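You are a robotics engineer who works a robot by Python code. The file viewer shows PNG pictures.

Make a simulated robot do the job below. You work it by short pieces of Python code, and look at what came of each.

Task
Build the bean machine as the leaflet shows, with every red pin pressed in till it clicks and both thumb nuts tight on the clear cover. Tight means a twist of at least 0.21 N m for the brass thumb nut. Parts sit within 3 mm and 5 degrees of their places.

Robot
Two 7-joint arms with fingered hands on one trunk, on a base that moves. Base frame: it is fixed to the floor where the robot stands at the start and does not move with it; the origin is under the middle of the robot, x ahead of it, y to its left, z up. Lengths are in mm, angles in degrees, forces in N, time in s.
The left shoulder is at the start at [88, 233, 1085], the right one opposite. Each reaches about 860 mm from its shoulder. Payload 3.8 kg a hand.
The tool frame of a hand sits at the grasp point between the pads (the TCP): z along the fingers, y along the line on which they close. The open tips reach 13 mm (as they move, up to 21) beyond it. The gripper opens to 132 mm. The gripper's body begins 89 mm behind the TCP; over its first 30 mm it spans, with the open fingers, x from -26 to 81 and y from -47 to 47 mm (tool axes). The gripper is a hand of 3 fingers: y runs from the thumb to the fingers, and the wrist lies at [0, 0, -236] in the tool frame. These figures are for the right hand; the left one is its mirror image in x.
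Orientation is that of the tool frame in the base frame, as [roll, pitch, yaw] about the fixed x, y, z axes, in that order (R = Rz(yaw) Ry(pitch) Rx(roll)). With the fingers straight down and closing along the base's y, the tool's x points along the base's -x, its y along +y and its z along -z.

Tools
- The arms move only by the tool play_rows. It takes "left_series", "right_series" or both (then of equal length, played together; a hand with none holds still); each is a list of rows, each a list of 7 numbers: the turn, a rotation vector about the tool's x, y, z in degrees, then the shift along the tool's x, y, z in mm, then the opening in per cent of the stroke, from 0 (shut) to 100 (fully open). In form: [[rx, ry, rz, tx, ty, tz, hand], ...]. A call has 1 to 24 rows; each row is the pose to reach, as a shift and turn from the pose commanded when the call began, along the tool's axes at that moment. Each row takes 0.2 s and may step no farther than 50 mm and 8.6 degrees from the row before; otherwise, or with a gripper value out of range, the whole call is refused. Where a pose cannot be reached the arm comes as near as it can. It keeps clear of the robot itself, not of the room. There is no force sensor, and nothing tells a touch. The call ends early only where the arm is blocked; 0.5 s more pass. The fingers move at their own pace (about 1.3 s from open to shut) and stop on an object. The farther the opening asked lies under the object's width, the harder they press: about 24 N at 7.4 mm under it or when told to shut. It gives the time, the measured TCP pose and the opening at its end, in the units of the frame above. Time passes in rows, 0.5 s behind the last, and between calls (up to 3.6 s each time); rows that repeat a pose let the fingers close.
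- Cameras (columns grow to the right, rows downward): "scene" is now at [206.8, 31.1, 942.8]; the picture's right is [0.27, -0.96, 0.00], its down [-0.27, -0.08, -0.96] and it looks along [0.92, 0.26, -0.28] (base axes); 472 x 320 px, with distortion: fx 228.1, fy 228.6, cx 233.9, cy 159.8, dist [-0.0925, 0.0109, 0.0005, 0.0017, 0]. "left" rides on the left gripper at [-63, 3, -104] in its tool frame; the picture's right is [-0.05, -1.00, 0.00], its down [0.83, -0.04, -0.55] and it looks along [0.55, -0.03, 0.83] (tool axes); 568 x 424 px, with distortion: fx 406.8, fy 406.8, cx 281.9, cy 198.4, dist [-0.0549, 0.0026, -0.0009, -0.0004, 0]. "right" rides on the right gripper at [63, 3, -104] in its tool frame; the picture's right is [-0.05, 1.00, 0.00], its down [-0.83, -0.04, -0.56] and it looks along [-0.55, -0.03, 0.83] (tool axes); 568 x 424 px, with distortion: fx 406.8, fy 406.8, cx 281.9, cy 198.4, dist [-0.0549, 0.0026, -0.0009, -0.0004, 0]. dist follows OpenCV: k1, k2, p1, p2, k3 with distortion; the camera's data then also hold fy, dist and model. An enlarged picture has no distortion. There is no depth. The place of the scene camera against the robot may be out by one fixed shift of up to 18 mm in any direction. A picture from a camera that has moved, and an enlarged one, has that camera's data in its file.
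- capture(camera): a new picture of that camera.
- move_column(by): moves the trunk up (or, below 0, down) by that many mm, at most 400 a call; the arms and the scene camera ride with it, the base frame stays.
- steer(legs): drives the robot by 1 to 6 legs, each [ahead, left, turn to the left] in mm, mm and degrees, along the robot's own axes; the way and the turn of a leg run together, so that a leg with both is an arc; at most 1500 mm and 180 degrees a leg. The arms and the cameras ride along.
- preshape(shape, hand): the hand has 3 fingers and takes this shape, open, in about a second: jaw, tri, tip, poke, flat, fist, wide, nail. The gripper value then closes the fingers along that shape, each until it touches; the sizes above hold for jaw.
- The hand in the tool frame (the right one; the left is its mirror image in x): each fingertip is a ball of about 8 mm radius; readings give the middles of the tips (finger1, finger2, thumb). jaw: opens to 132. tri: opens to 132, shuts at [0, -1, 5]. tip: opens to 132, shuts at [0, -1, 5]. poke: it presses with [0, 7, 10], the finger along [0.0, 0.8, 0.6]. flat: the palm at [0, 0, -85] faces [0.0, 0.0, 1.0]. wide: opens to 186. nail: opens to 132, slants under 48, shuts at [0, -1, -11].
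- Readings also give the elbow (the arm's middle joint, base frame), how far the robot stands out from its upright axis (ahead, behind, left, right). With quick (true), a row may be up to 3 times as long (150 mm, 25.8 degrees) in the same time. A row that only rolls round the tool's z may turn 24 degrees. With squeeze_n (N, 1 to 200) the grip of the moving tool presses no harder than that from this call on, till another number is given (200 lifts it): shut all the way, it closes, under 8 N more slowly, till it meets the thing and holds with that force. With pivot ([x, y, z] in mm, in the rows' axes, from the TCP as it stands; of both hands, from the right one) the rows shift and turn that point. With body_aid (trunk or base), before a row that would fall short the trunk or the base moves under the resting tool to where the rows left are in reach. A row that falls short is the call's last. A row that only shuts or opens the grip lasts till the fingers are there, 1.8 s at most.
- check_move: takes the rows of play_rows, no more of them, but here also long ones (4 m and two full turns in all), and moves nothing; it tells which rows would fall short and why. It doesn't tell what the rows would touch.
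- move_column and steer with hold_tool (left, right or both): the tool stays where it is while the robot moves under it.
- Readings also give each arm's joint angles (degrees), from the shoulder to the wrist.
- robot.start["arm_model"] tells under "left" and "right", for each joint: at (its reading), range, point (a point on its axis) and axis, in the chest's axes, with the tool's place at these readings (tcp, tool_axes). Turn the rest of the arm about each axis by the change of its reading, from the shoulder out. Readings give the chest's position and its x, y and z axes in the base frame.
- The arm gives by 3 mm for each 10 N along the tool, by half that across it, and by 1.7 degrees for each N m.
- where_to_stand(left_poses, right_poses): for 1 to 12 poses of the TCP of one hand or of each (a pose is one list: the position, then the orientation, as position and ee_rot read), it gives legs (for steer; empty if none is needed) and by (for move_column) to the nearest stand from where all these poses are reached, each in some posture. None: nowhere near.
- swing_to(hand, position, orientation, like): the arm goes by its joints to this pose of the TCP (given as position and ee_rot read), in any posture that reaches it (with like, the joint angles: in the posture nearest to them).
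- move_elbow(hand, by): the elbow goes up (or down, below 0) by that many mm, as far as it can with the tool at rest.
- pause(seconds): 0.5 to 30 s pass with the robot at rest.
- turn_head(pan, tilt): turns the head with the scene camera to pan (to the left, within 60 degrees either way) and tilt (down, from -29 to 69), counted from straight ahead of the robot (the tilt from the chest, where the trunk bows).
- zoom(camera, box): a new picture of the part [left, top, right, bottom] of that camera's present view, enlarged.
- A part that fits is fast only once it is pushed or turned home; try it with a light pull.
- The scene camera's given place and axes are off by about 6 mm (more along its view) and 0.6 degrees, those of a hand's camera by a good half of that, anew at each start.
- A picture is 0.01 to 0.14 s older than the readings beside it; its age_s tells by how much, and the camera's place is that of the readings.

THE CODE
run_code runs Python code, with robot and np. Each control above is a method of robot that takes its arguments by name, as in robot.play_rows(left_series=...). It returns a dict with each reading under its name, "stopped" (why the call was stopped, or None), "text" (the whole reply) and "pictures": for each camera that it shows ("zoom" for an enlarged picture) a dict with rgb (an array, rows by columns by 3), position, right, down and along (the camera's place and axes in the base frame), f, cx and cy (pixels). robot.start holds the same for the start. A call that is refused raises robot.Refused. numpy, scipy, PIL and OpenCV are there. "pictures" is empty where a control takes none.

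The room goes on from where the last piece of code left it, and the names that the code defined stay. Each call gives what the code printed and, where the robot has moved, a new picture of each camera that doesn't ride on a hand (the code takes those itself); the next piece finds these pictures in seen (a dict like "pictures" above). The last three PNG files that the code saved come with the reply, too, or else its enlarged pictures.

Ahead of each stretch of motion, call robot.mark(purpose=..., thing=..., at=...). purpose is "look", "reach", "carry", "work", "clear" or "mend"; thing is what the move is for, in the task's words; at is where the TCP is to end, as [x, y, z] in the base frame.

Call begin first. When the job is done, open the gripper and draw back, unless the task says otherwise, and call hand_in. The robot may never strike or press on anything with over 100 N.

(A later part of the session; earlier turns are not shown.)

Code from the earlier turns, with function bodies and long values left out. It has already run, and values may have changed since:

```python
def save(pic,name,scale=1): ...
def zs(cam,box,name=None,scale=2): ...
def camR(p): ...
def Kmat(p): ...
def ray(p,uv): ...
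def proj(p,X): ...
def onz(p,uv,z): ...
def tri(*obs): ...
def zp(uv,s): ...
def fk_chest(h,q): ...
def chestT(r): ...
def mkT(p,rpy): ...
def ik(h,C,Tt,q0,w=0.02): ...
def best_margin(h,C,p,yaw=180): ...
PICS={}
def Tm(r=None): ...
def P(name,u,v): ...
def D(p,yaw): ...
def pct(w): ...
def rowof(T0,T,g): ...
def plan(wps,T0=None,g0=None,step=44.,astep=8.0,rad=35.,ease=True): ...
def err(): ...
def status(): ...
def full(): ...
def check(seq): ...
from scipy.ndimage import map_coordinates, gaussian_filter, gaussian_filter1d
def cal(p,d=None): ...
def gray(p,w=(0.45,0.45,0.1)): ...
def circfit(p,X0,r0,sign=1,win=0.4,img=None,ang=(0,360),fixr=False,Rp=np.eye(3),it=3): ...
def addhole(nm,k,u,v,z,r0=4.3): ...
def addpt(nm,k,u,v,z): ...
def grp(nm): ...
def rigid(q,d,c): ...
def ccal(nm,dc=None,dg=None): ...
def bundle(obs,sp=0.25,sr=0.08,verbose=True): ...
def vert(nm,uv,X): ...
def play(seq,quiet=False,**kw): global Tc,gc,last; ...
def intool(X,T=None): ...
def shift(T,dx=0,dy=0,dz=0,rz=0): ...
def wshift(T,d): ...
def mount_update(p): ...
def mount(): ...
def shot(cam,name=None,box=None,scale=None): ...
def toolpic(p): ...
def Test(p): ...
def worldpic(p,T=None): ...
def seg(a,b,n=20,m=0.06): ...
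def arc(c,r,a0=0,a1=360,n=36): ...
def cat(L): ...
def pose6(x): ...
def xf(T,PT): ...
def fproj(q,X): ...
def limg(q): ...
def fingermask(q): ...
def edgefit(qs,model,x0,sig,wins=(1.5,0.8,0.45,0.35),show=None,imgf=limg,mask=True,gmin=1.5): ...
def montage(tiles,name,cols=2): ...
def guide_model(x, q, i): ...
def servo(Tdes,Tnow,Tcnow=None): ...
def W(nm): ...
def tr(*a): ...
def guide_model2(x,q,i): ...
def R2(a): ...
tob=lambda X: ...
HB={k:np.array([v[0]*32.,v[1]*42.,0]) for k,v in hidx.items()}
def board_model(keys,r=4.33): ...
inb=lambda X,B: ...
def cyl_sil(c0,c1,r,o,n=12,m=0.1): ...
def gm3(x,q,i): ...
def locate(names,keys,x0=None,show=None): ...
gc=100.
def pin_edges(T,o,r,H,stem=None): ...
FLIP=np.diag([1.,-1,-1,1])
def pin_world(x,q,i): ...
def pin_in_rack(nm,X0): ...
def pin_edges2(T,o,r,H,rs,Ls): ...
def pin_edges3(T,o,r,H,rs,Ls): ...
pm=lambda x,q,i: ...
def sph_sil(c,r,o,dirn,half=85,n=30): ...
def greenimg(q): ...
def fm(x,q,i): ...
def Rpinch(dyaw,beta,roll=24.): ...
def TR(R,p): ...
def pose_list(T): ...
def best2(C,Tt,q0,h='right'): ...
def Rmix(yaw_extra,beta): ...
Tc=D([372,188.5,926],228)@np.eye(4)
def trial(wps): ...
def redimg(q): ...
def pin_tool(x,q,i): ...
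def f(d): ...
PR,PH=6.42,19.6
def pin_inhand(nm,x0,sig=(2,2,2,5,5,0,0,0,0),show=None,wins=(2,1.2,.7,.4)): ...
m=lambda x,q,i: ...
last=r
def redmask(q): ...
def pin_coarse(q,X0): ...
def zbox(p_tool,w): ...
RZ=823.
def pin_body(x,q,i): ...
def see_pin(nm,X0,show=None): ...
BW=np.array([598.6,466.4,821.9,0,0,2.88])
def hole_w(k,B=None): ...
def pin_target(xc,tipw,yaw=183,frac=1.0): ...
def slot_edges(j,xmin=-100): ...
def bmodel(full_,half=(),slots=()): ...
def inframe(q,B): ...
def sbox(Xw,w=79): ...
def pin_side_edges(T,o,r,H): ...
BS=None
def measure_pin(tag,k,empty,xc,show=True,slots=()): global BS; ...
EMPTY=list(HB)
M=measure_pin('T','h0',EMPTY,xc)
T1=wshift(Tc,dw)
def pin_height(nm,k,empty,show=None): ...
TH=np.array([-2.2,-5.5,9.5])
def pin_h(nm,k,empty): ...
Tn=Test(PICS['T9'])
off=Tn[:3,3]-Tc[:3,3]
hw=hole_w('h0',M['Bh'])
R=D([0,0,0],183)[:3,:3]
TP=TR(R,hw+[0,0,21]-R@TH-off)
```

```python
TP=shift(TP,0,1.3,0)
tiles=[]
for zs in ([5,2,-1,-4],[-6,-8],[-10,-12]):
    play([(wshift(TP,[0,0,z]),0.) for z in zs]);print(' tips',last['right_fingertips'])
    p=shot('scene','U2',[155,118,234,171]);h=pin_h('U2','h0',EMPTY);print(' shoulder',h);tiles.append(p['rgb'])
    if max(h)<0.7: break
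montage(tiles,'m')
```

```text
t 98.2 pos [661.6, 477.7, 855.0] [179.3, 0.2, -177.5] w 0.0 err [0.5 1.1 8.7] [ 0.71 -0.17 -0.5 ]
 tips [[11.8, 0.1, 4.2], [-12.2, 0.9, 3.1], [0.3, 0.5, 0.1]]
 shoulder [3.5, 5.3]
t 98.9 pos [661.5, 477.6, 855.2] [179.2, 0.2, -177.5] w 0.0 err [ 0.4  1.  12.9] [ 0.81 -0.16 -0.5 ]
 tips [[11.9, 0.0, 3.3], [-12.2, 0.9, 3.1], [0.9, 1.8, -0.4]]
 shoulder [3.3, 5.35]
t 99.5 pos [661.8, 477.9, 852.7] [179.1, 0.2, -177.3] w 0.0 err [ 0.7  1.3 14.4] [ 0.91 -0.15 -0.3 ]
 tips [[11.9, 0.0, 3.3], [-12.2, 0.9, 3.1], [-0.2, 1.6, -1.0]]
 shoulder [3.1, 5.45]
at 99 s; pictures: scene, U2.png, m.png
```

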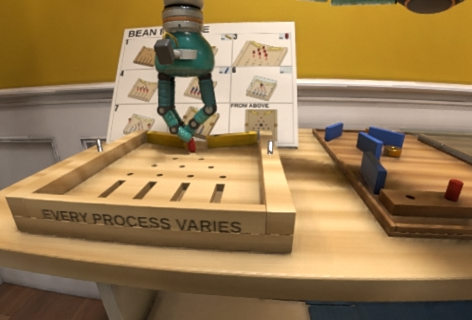

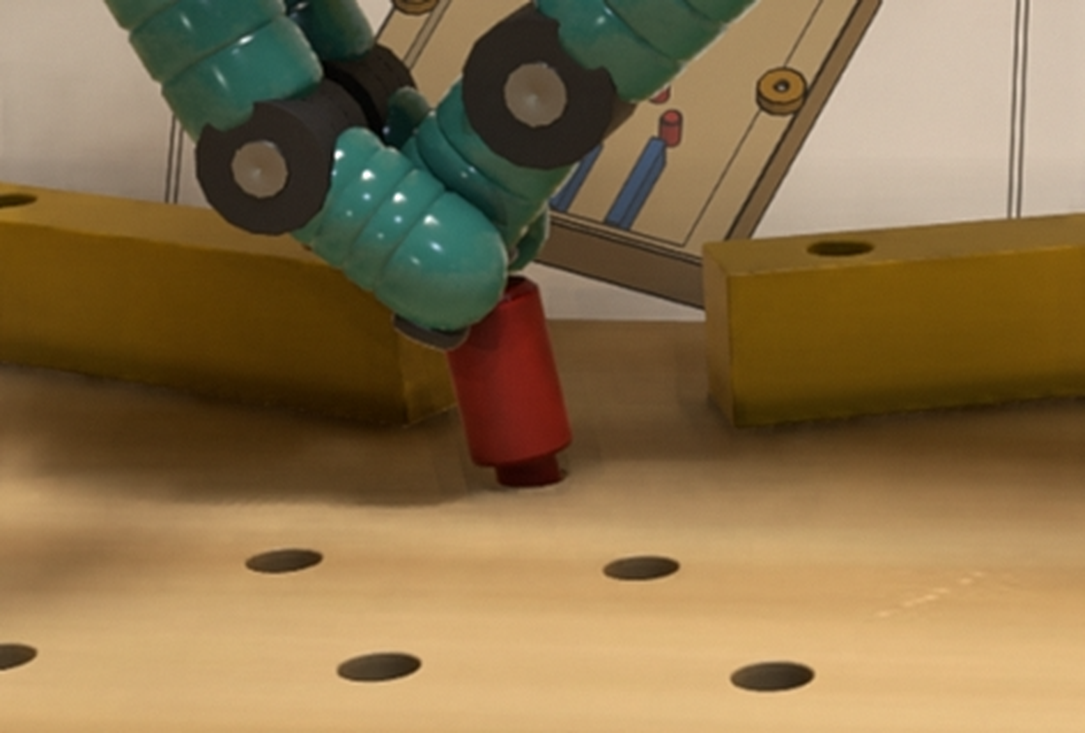

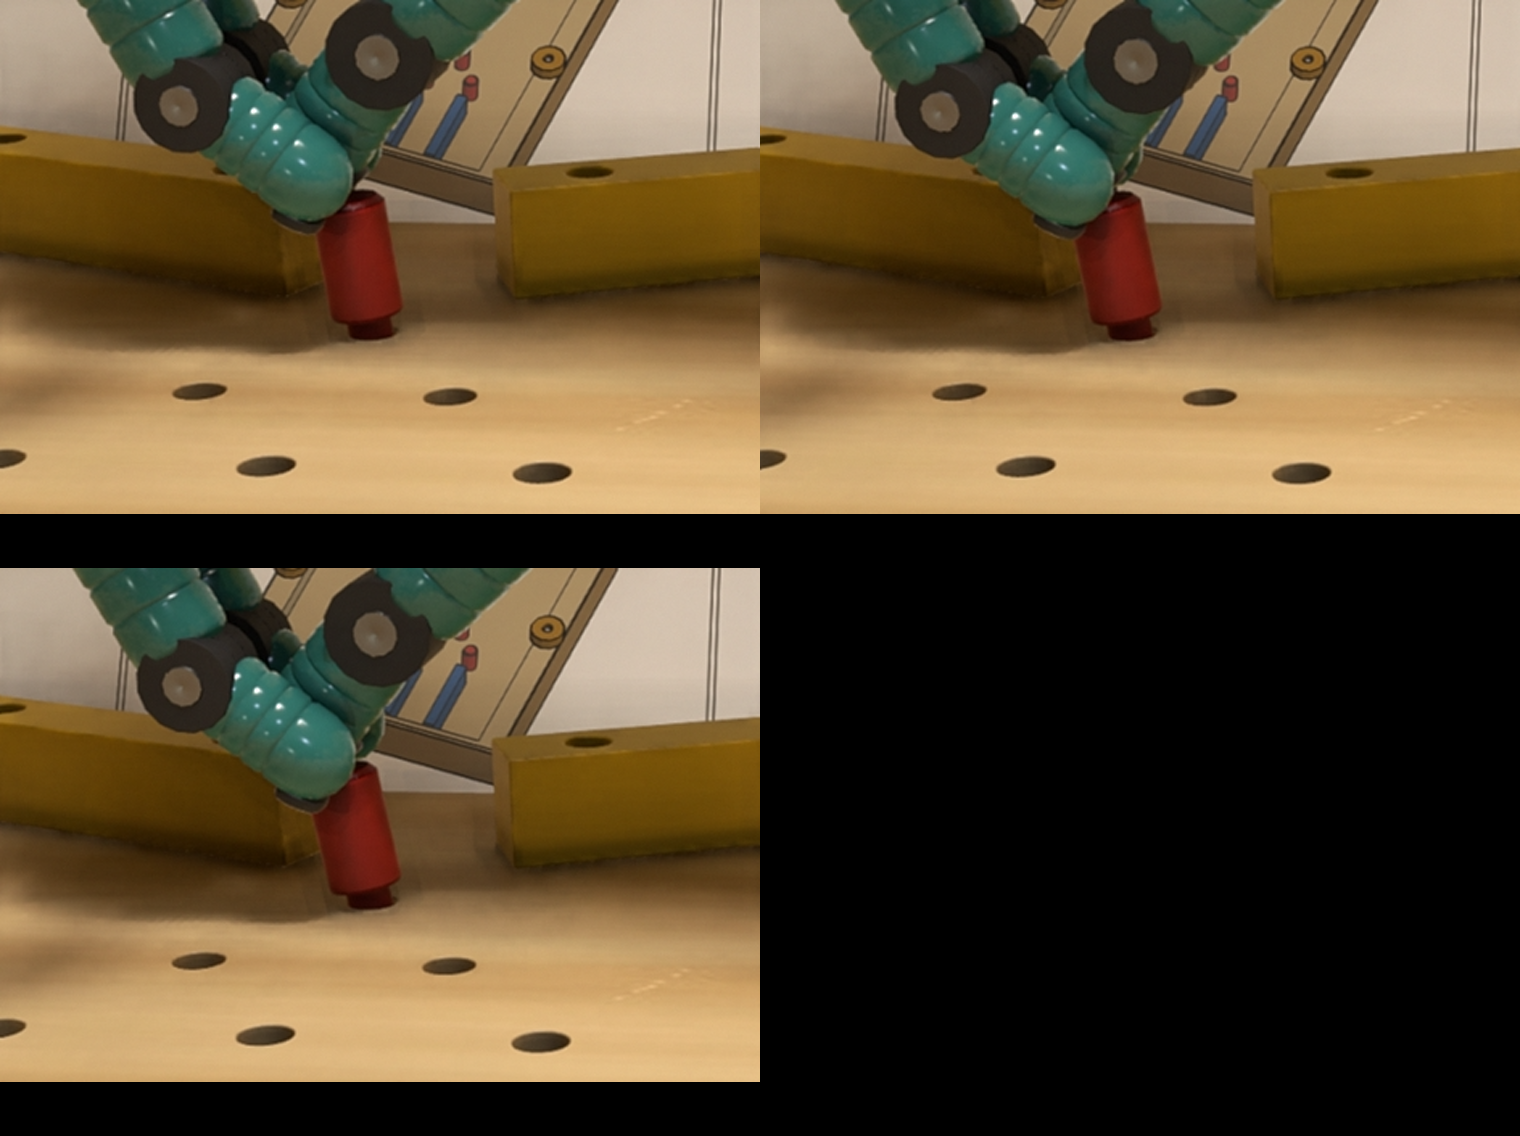

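```python
tiles=[]
for dy in (-3,-5.5):
    play([(shift(wshift(TP,[0,0,-12]),0,dy+1.2,0),0.),(shift(wshift(TP,[0,0,-12]),0,dy,0),0.)]);print(' tips',last['right_fingertips'])
    p=shot('scene','U2',[155,118,234,171]);h=pin_h('U2','h0',EMPTY);print(' shoulder',h);tiles.append(p['rgb'])
    if max(h)<0.7: break
shot('right','U3',[215,90,355,210])
montage(tiles,'m')
```

```text
t 100.2 pos [662.0, 475.6, 852.7] [178.9, 0.3, -177.3] w 0.0 err [ 0.7  2.  14.4] [ 1.11 -0.24 -0.3 ]
 tips [[11.9, 0.0, 3.3], [-12.2, 0.9, 3.1], [-0.3, 2.3, -1.9]]
 shoulder [3.0, 5.2]
t 100.9 pos [660.9, 473.4, 850.6] [179.1, 0.3, -177.5] w 0.0 err [-0.5  2.3 12.3] [ 0.91 -0.26 -0.5 ]
 tips [[11.9, 0.0, 3.3], [-12.2, 0.9, 3.1], [0.4, 2.2, -1.0]]
 shoulder [0.35, 0.75]
at 101 s; pictures: scene, U2.png, U3.png, m.png
```

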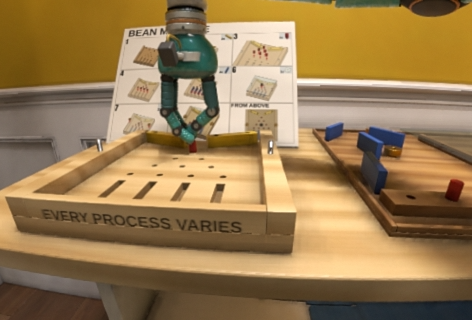

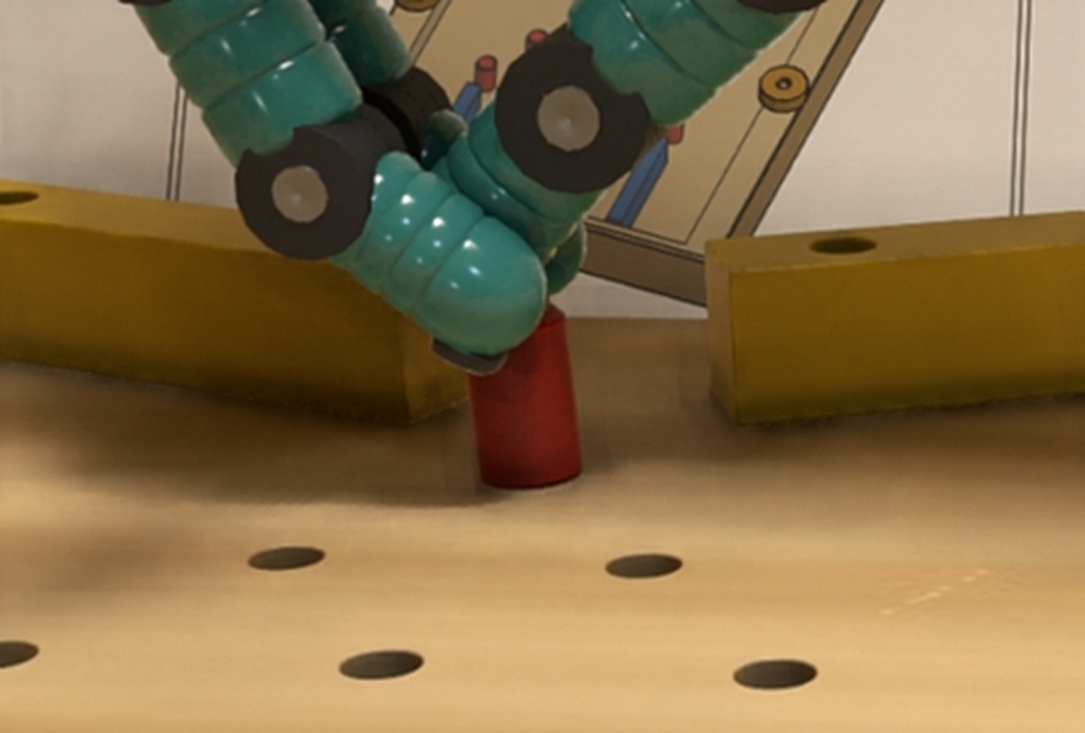

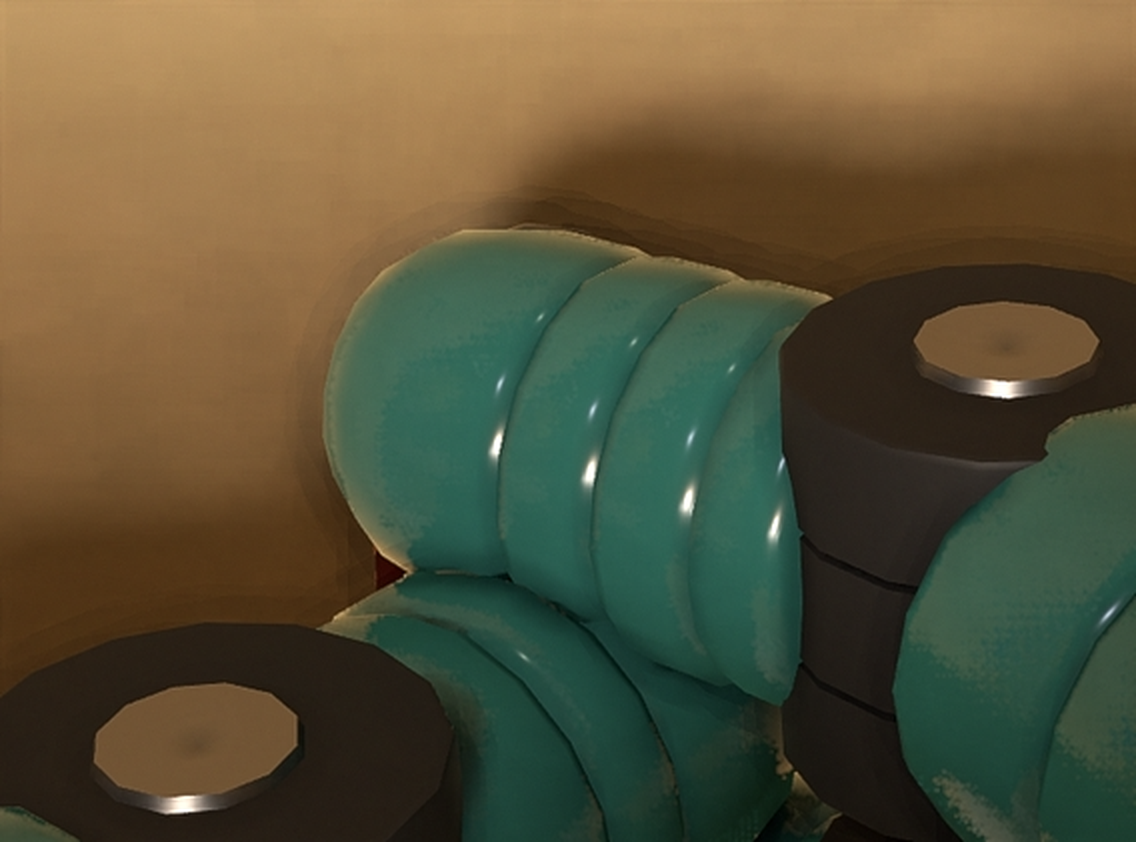

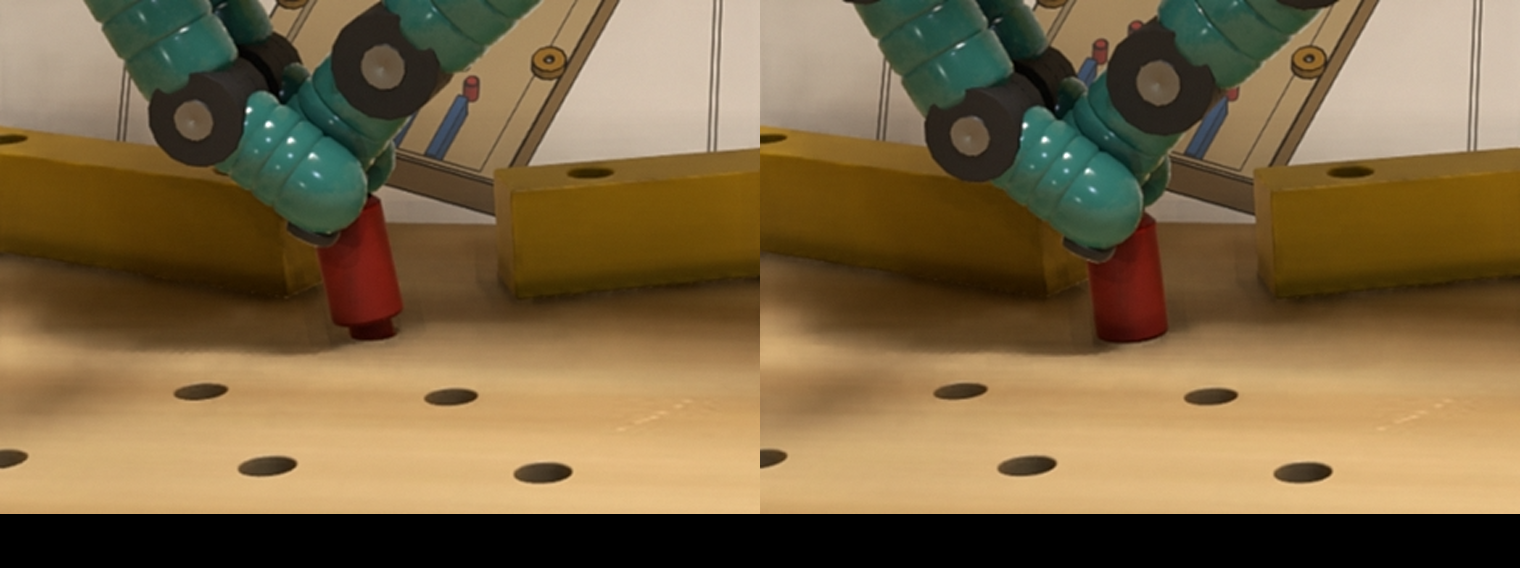

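```python
shot('scene','s1',sbox(hole_w('h0')+[0,0,15]))
shot('right','r1')
shot('scene','s0')
print(pin_h('s1','h0',EMPTY)); status()
```

```text
[0.25, 0.75]
t 100.9 pos [660.9, 473.4, 850.6] [179.1, 0.3, -177.5] w 0.0 err [-0.5  2.3 12.3] [ 0.91 -0.26 -0.5 ]
at 101 s; pictures: s1.png, r1.png, s0.png
```

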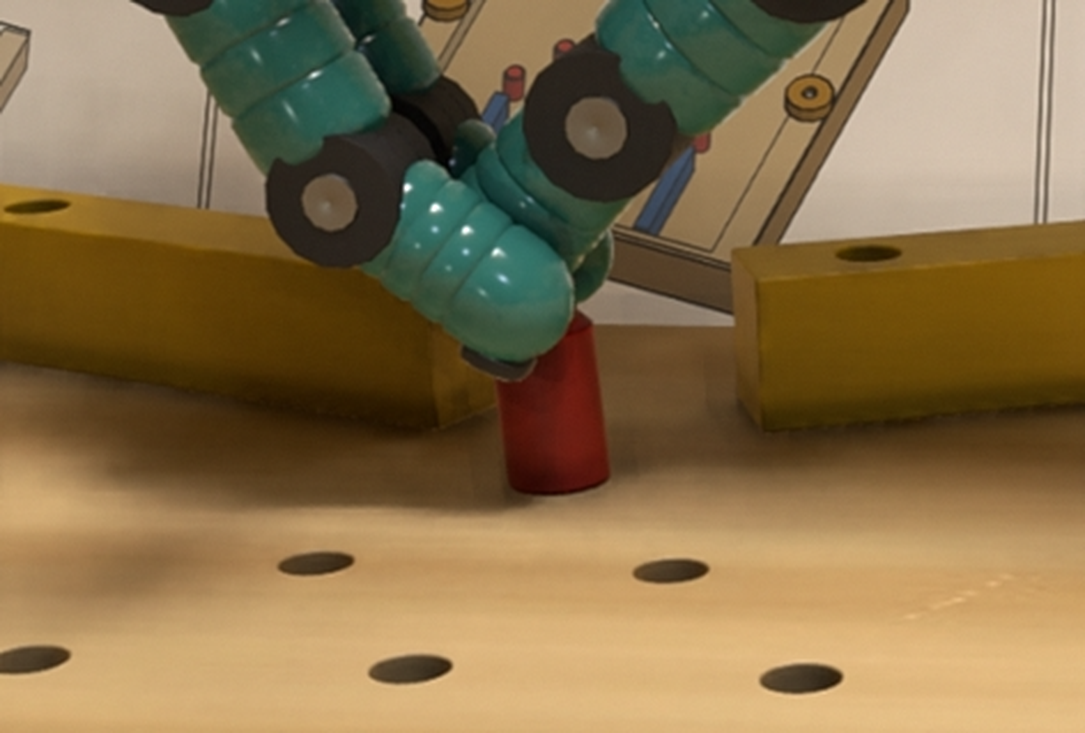

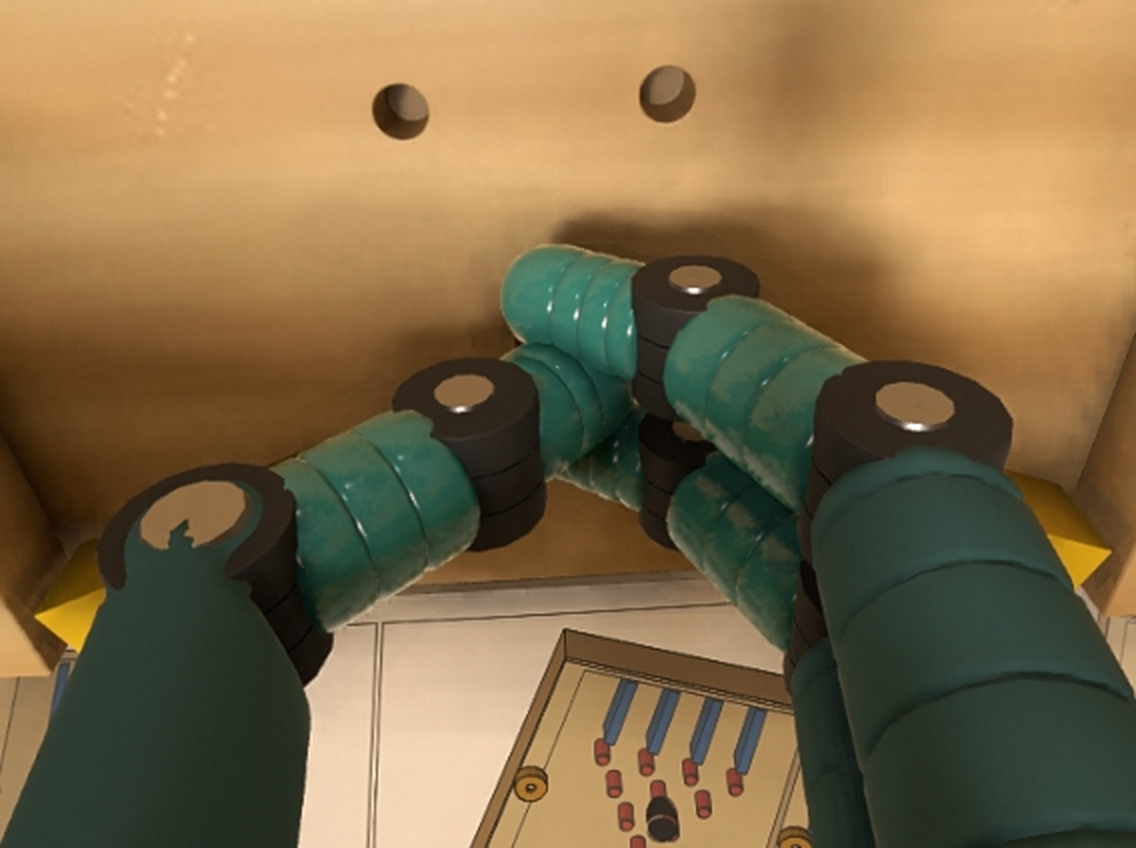

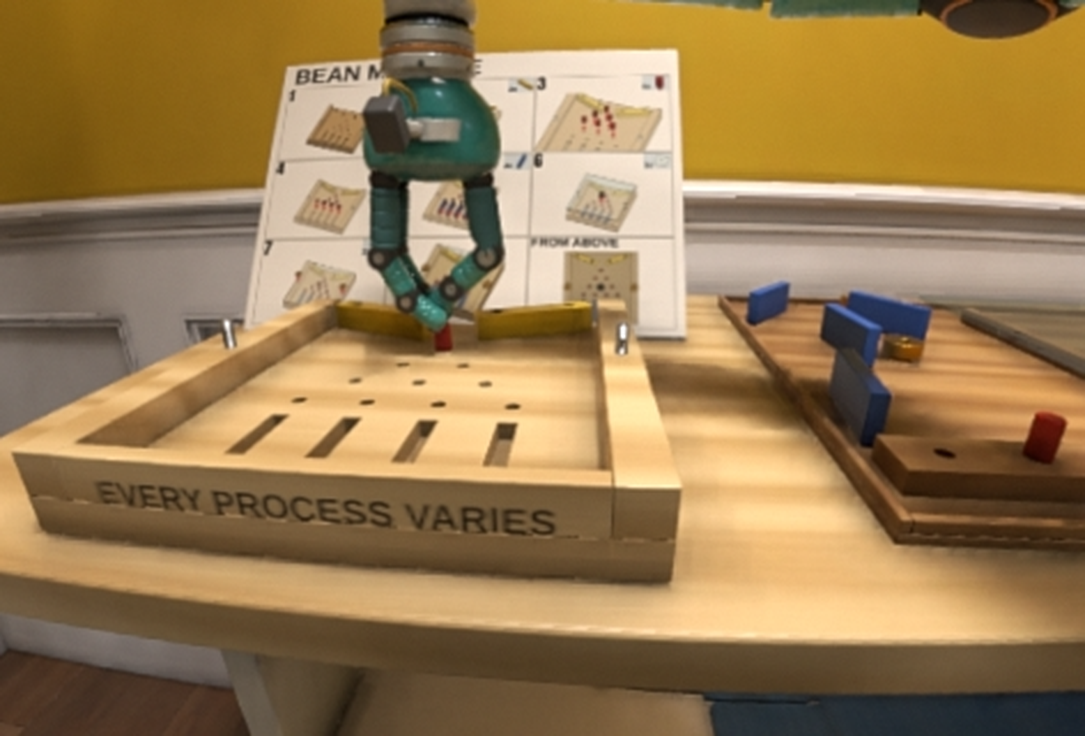

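```python
robot.mark(purpose='work',thing='red pin 1',at=[661.4,469.6,838.3])
T1=shift(Tc,0,-1.6,0)
play([(T1,0)])
shot('scene','s1',sbox(hole_w('h0')+[0,0,15])); print(pin_h('s1','h0',EMPTY))
T2=wshift(Tc,[0,0,26])
robot.mark(purpose='clear',thing='red pin 1',at=T2[:3,3].round().tolist())
play([(wshift(Tc,[0,0,14]),0),(T2,pct(20))])
shot('scene','s2',sbox(hole_w('h0')+[0,0,15])); print(pin_h('s2','h0',EMPTY))
shot('right','r1')
```

```text
t 101.4 pos [660.8, 472.4, 849.8] [179.0, 0.3, -177.3] w 0.0 err [-0.7  2.9 11.5] [ 1.01 -0.25 -0.3 ]
[0.35, 0.4]
t 102.7 pos [660.4, 470.5, 867.5] [179.4, -0.1, -177.4] w 17.8 err [-1.1  1.   3.2] [ 0.59  0.13 -0.4 ]
[0.5, 0.3]
at 103 s; pictures: scene, s1.png, s2.png, r1.png
```

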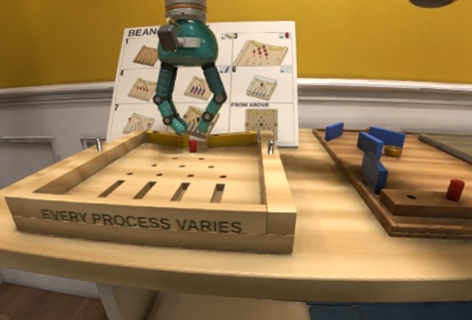

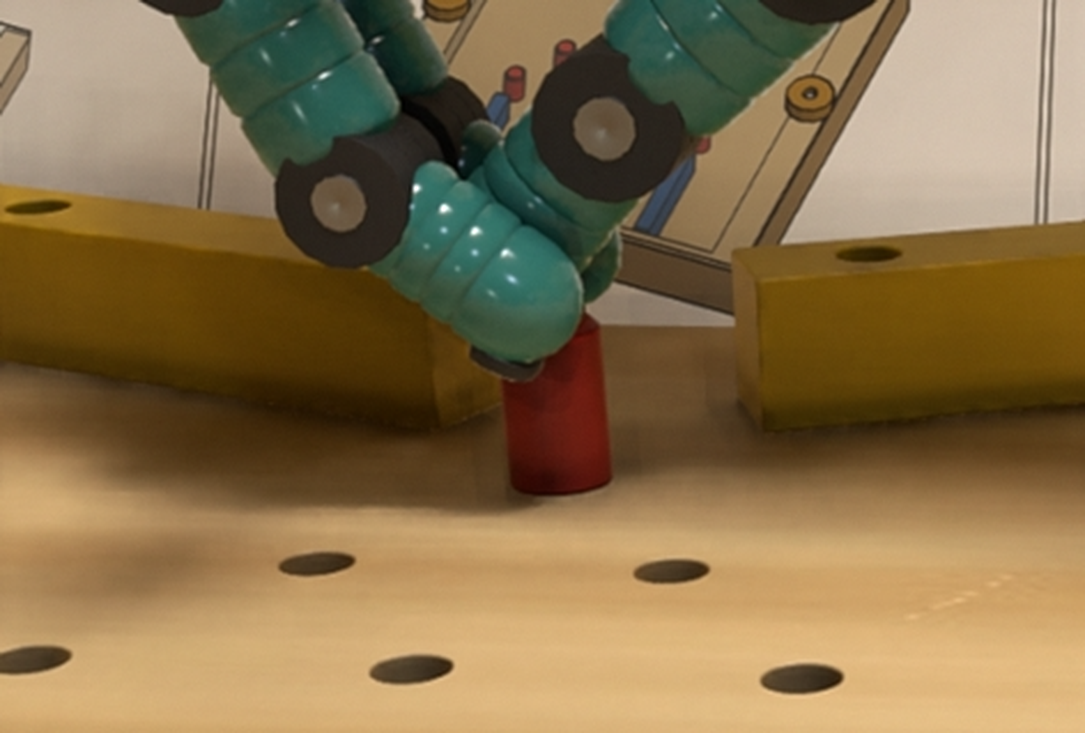

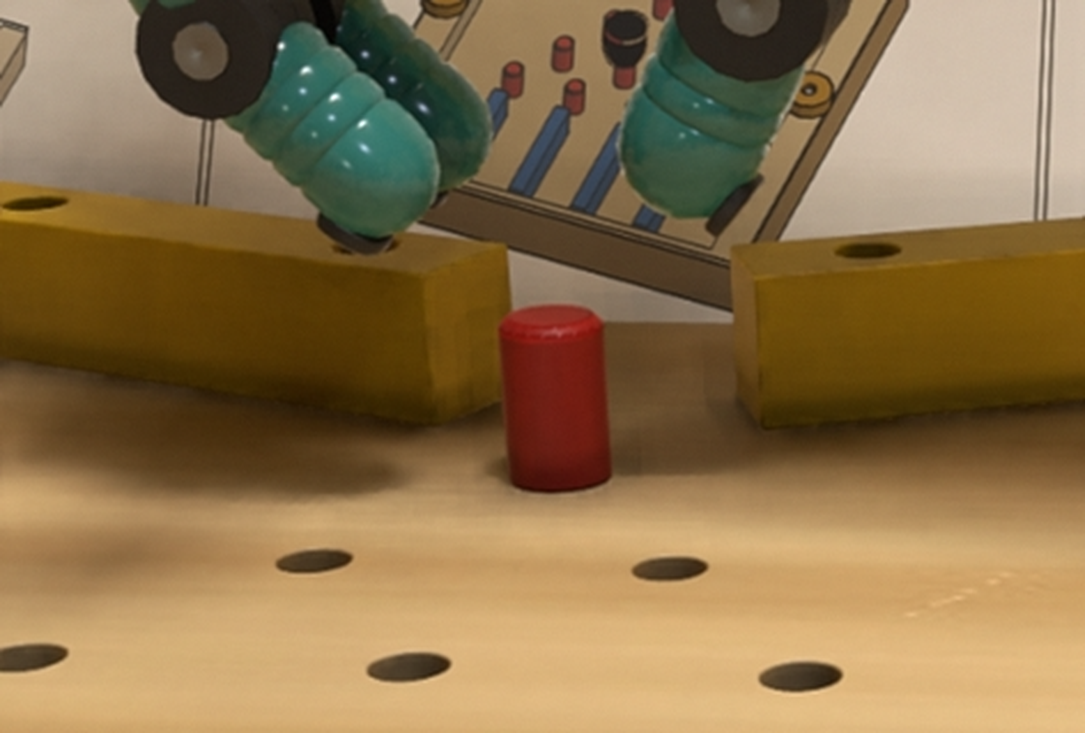

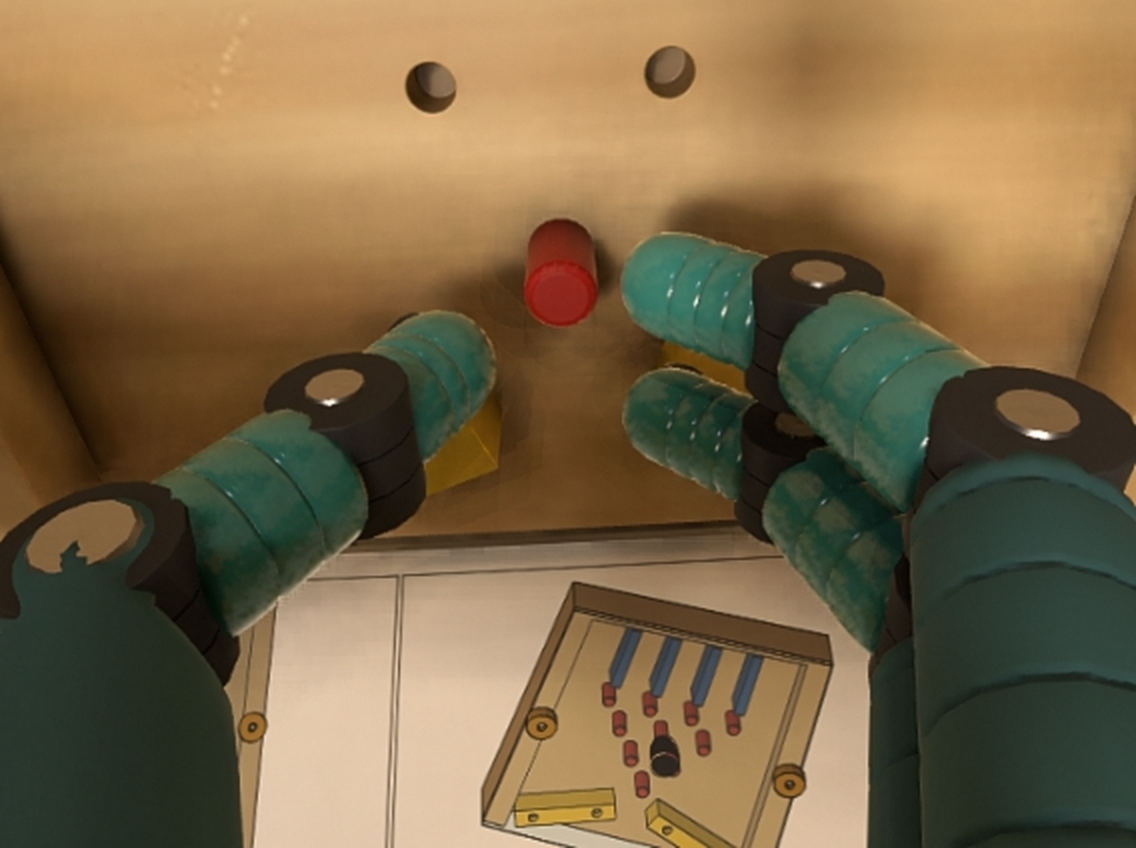

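```python
EMPTY=[h for h in EMPTY if h!='h0']
p=shot('right','r1z',[215,90,355,225]);T=Test(PICS['r1'])
xb,sd,inf=edgefit([W('r1')],bmodel(['h1R','h1L'],[],()),BW,[3,3,0.8,.12,.12,.15],wins=(3,1.5,.8,.4));print(xb,inf)
X=hole_w('h0',pose6(xb))
x,sd,inf=edgefit([W('r1z')],pin_world,[*X,0,0,0,PR,19.6],[2,2,0.6,0,0,0,0,0],wins=(1.2,.7,.4));print(x,X,inf)
pt=intool(x[:3],T);print(pt)
d=pt-np.array([-8,-0.8,19.0])
Tg=shift(Tc,*d)
robot.mark(purpose='work',thing='red pin 1 (light pull check)',at=Tg[:3,3].round().tolist())
play(plan([(shift(Tc,d[0],d[1],6),None),(Tg,None)],step=14,rad=5))
shot('right','r2');T=Test(PICS['r2']);print(intool(x[:3],T))
shot('scene','s2',sbox(hole_w('h0')+[0,0,15]))
```

```text
[598.6  466.95 822.15   0.    -0.01   2.86] (48, 0.057)
[662.67 470.06 822.28   0.     0.     0.     6.42  19.6 ] [662.52 470.14 822.16] (101, 0.072)
[-1.94 -0.48 44.91]
t 103.8 pos [656.2, 469.6, 841.4] [179.4, 0.0, -177.4] w 17.8 err [0.8 0.1 3. ] [ 0.6   0.03 -0.4 ]
[-6.23 -0.36 19.16]
at 104 s; pictures: scene, r1z.png, r2.png, s2.png
```

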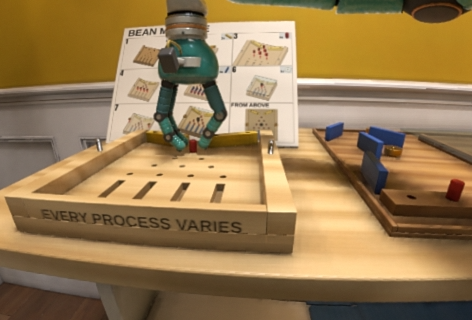

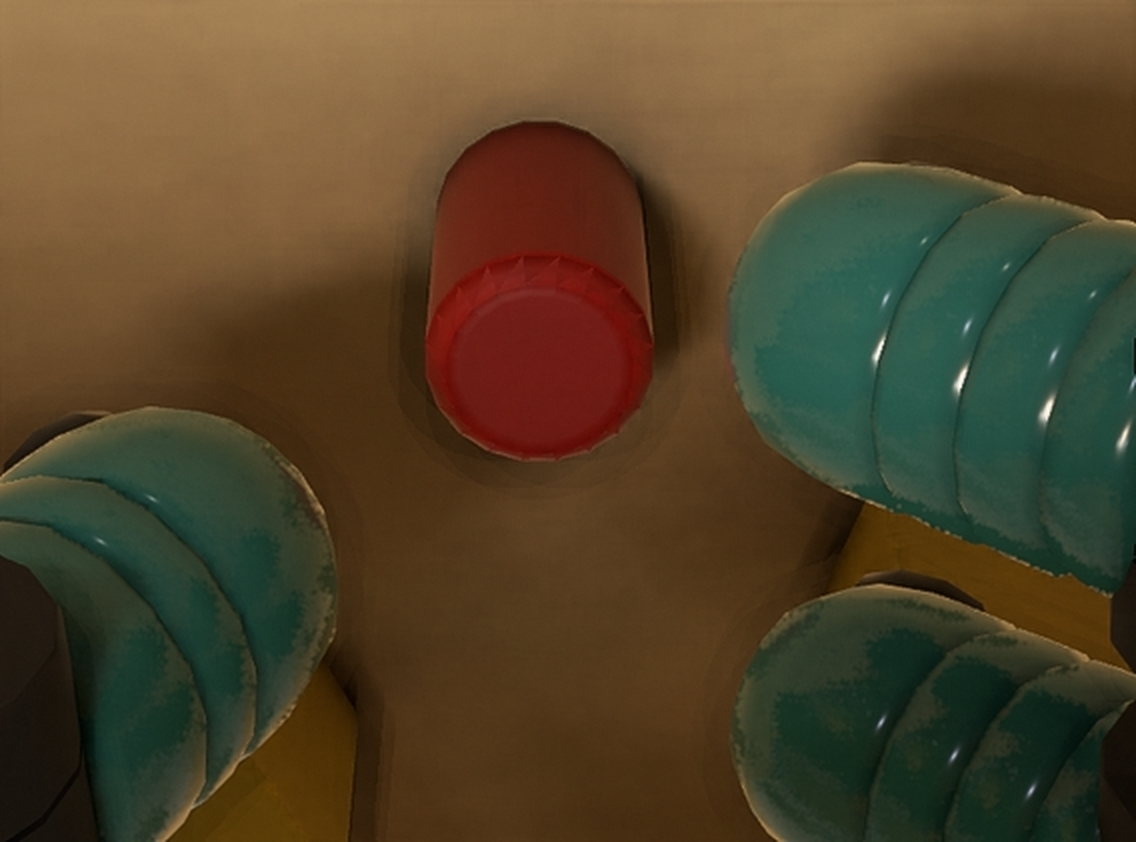

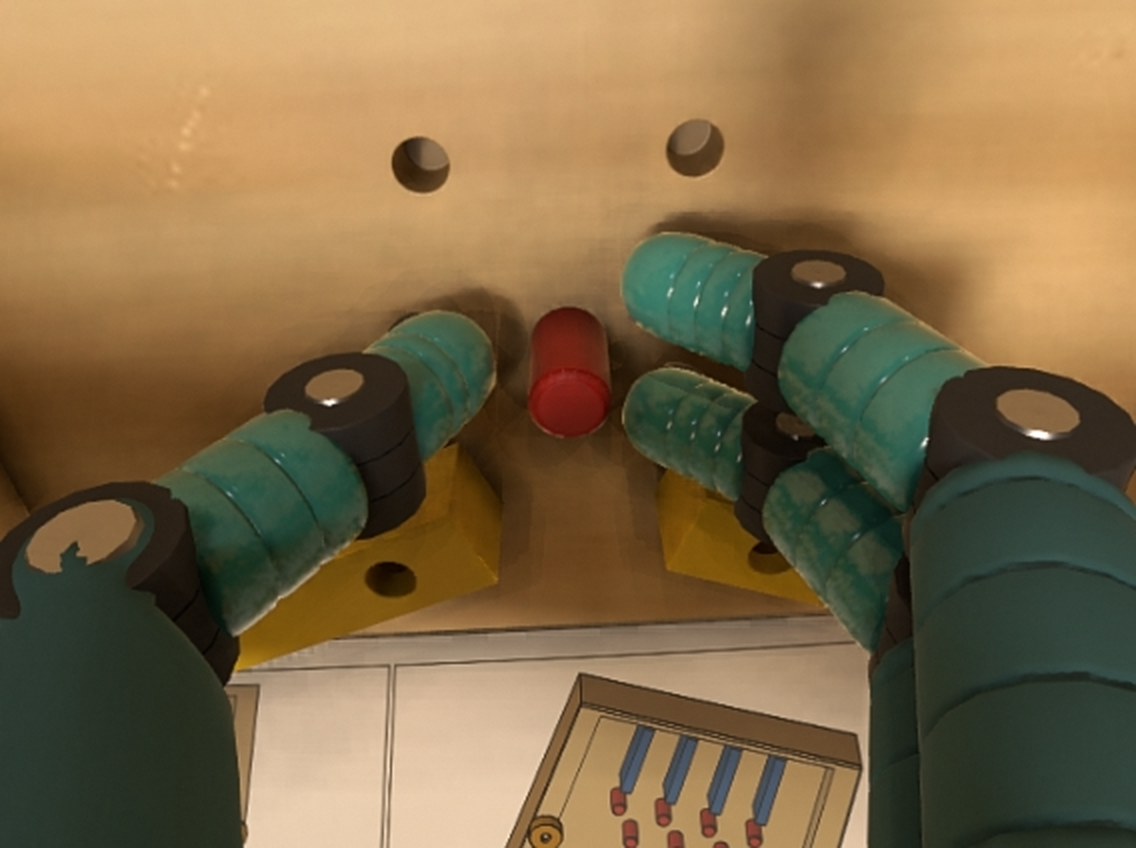

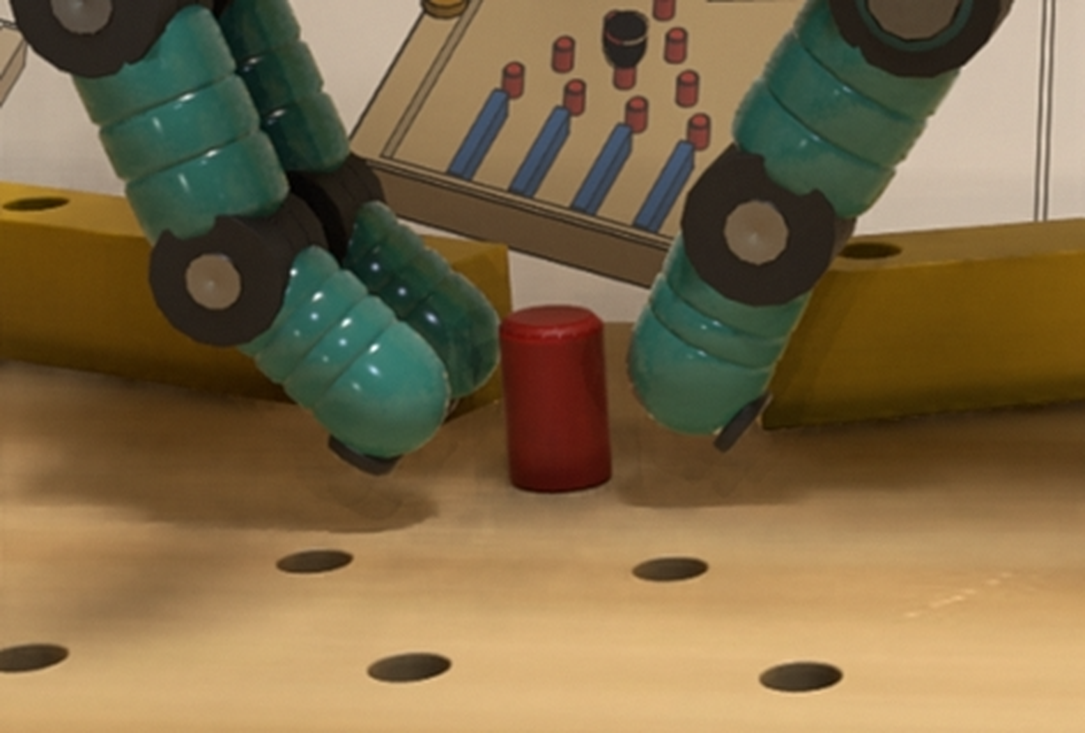

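```python
T0=shift(Tc,1.5,0,0)
play([(T0,pct(13)),(T0,pct(6))],squeeze_n=5)
play([(wshift(T0,[0,0,2.5]),None or gc),(wshift(T0,[0,0,5]),gc)])
shot('scene','s2',sbox(hole_w('h0')+[0,0,15])); print(pin_h('s2','h0',EMPTY))
shot('right','r2',[215,120,355,240])
```

```text
t 104.8 pos [653.4, 469.8, 840.2] [179.4, -0.1, -177.4] w 9.6 err [-0.5  0.4  1.8] [ 0.59  0.13 -0.4 ]
t 105.7 pos [653.1, 470.9, 845.8] [179.4, -0.1, -177.4] w 8.8 err [-0.8  1.5  2.4] [ 0.59  0.13 -0.4 ]
[0.65, 0.2]
at 106 s; pictures: scene, s2.png, r2.png
```

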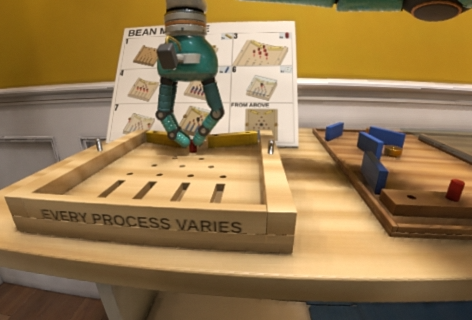

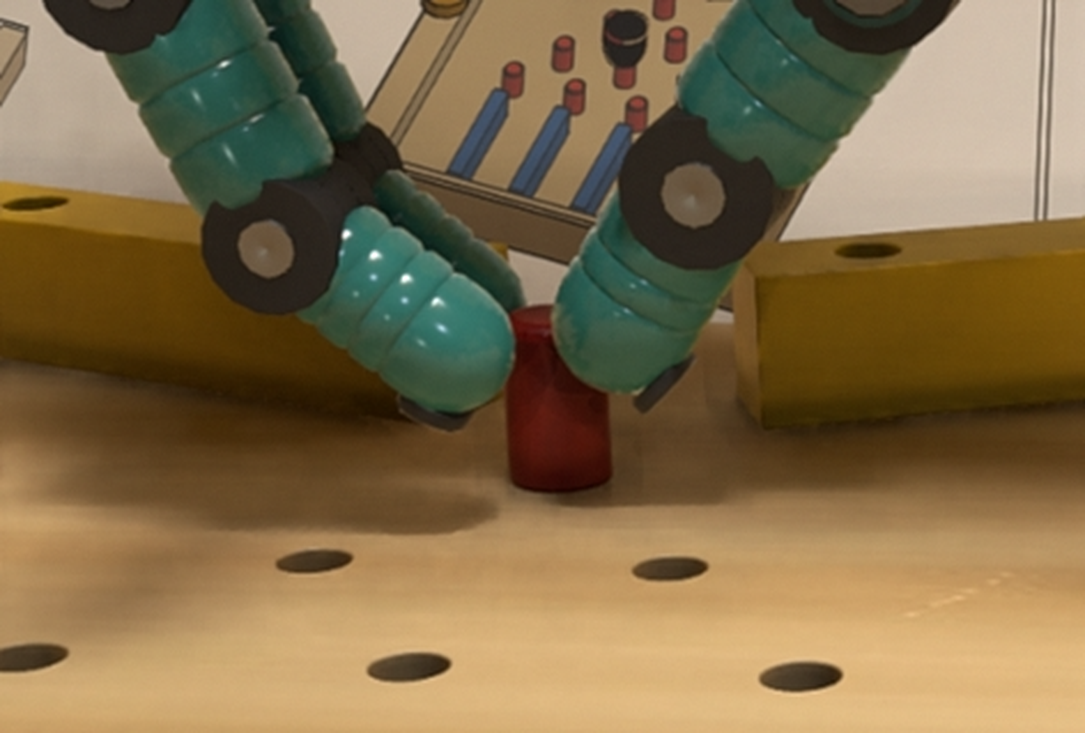

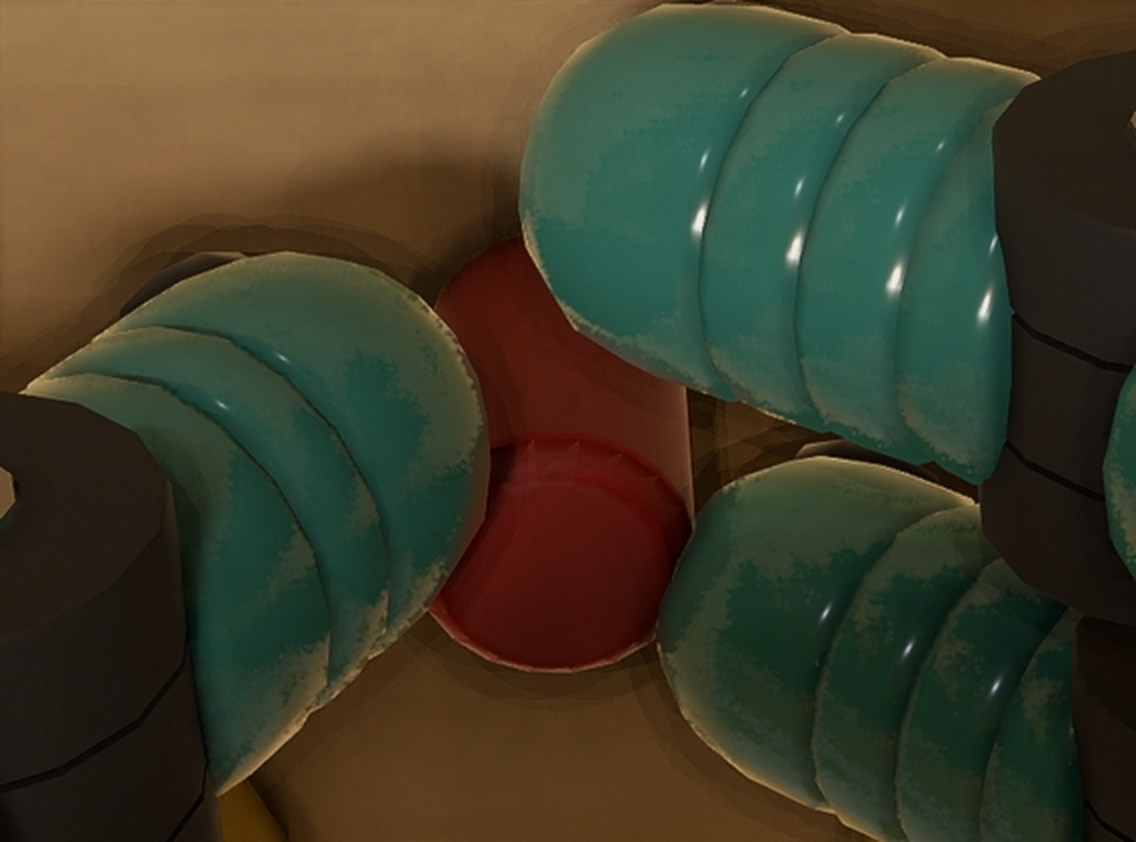

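```python
RACK=[np.array([539.5-2.5*i/8,147-44.8*i,RZ]) for i in range(9)]
def to_rack(i,lift=True):
    X0=RACK[i]
    Th=D([X0[0]-8,X0[1],877],183)
    robot.mark(purpose='reach',thing='red pin %d'%(i+2),at=[round(X0[0]-8),round(X0[1]),840])
    p0=Tc[:3,3]
    wps=[(D([p0[0]-3,p0[1]-3,905],183),pct(21)),(D([585,340,912],183),None),(D([X0[0]-8,X0[1]+25,900],183),None),(Th,None)]
    play(plan(wps,step=46,rad=35),squeeze_n=200)
robot.mark(purpose='clear',thing='red pin 1',at=Tc[:3,3].round().tolist())
play([(Tc,pct(21))],squeeze_n=200)
to_rack(0)
X,pt,s,inf=see_pin('a',RACK[0],show='fit')
```

```text
t 106.8 pos [653.1, 470.9, 846.3] [179.4, 0.0, -177.4] w 19.9 err [-0.8  1.5  2.9] [ 0.6   0.03 -0.4 ]
t 109.3 pos [528.8, 145.7, 876.7] [179.4, 0.0, -177.4] w 21.0 err [-2.7 -1.3 -0.3] [ 0.6   0.03 -0.4 ]
a pin [539.35 146.97 822.48] tool [-10.21  -0.27  54.01] fill 0.95 (102, 0.036)
at 109 s; pictures: scene, a.png, fit.png
```

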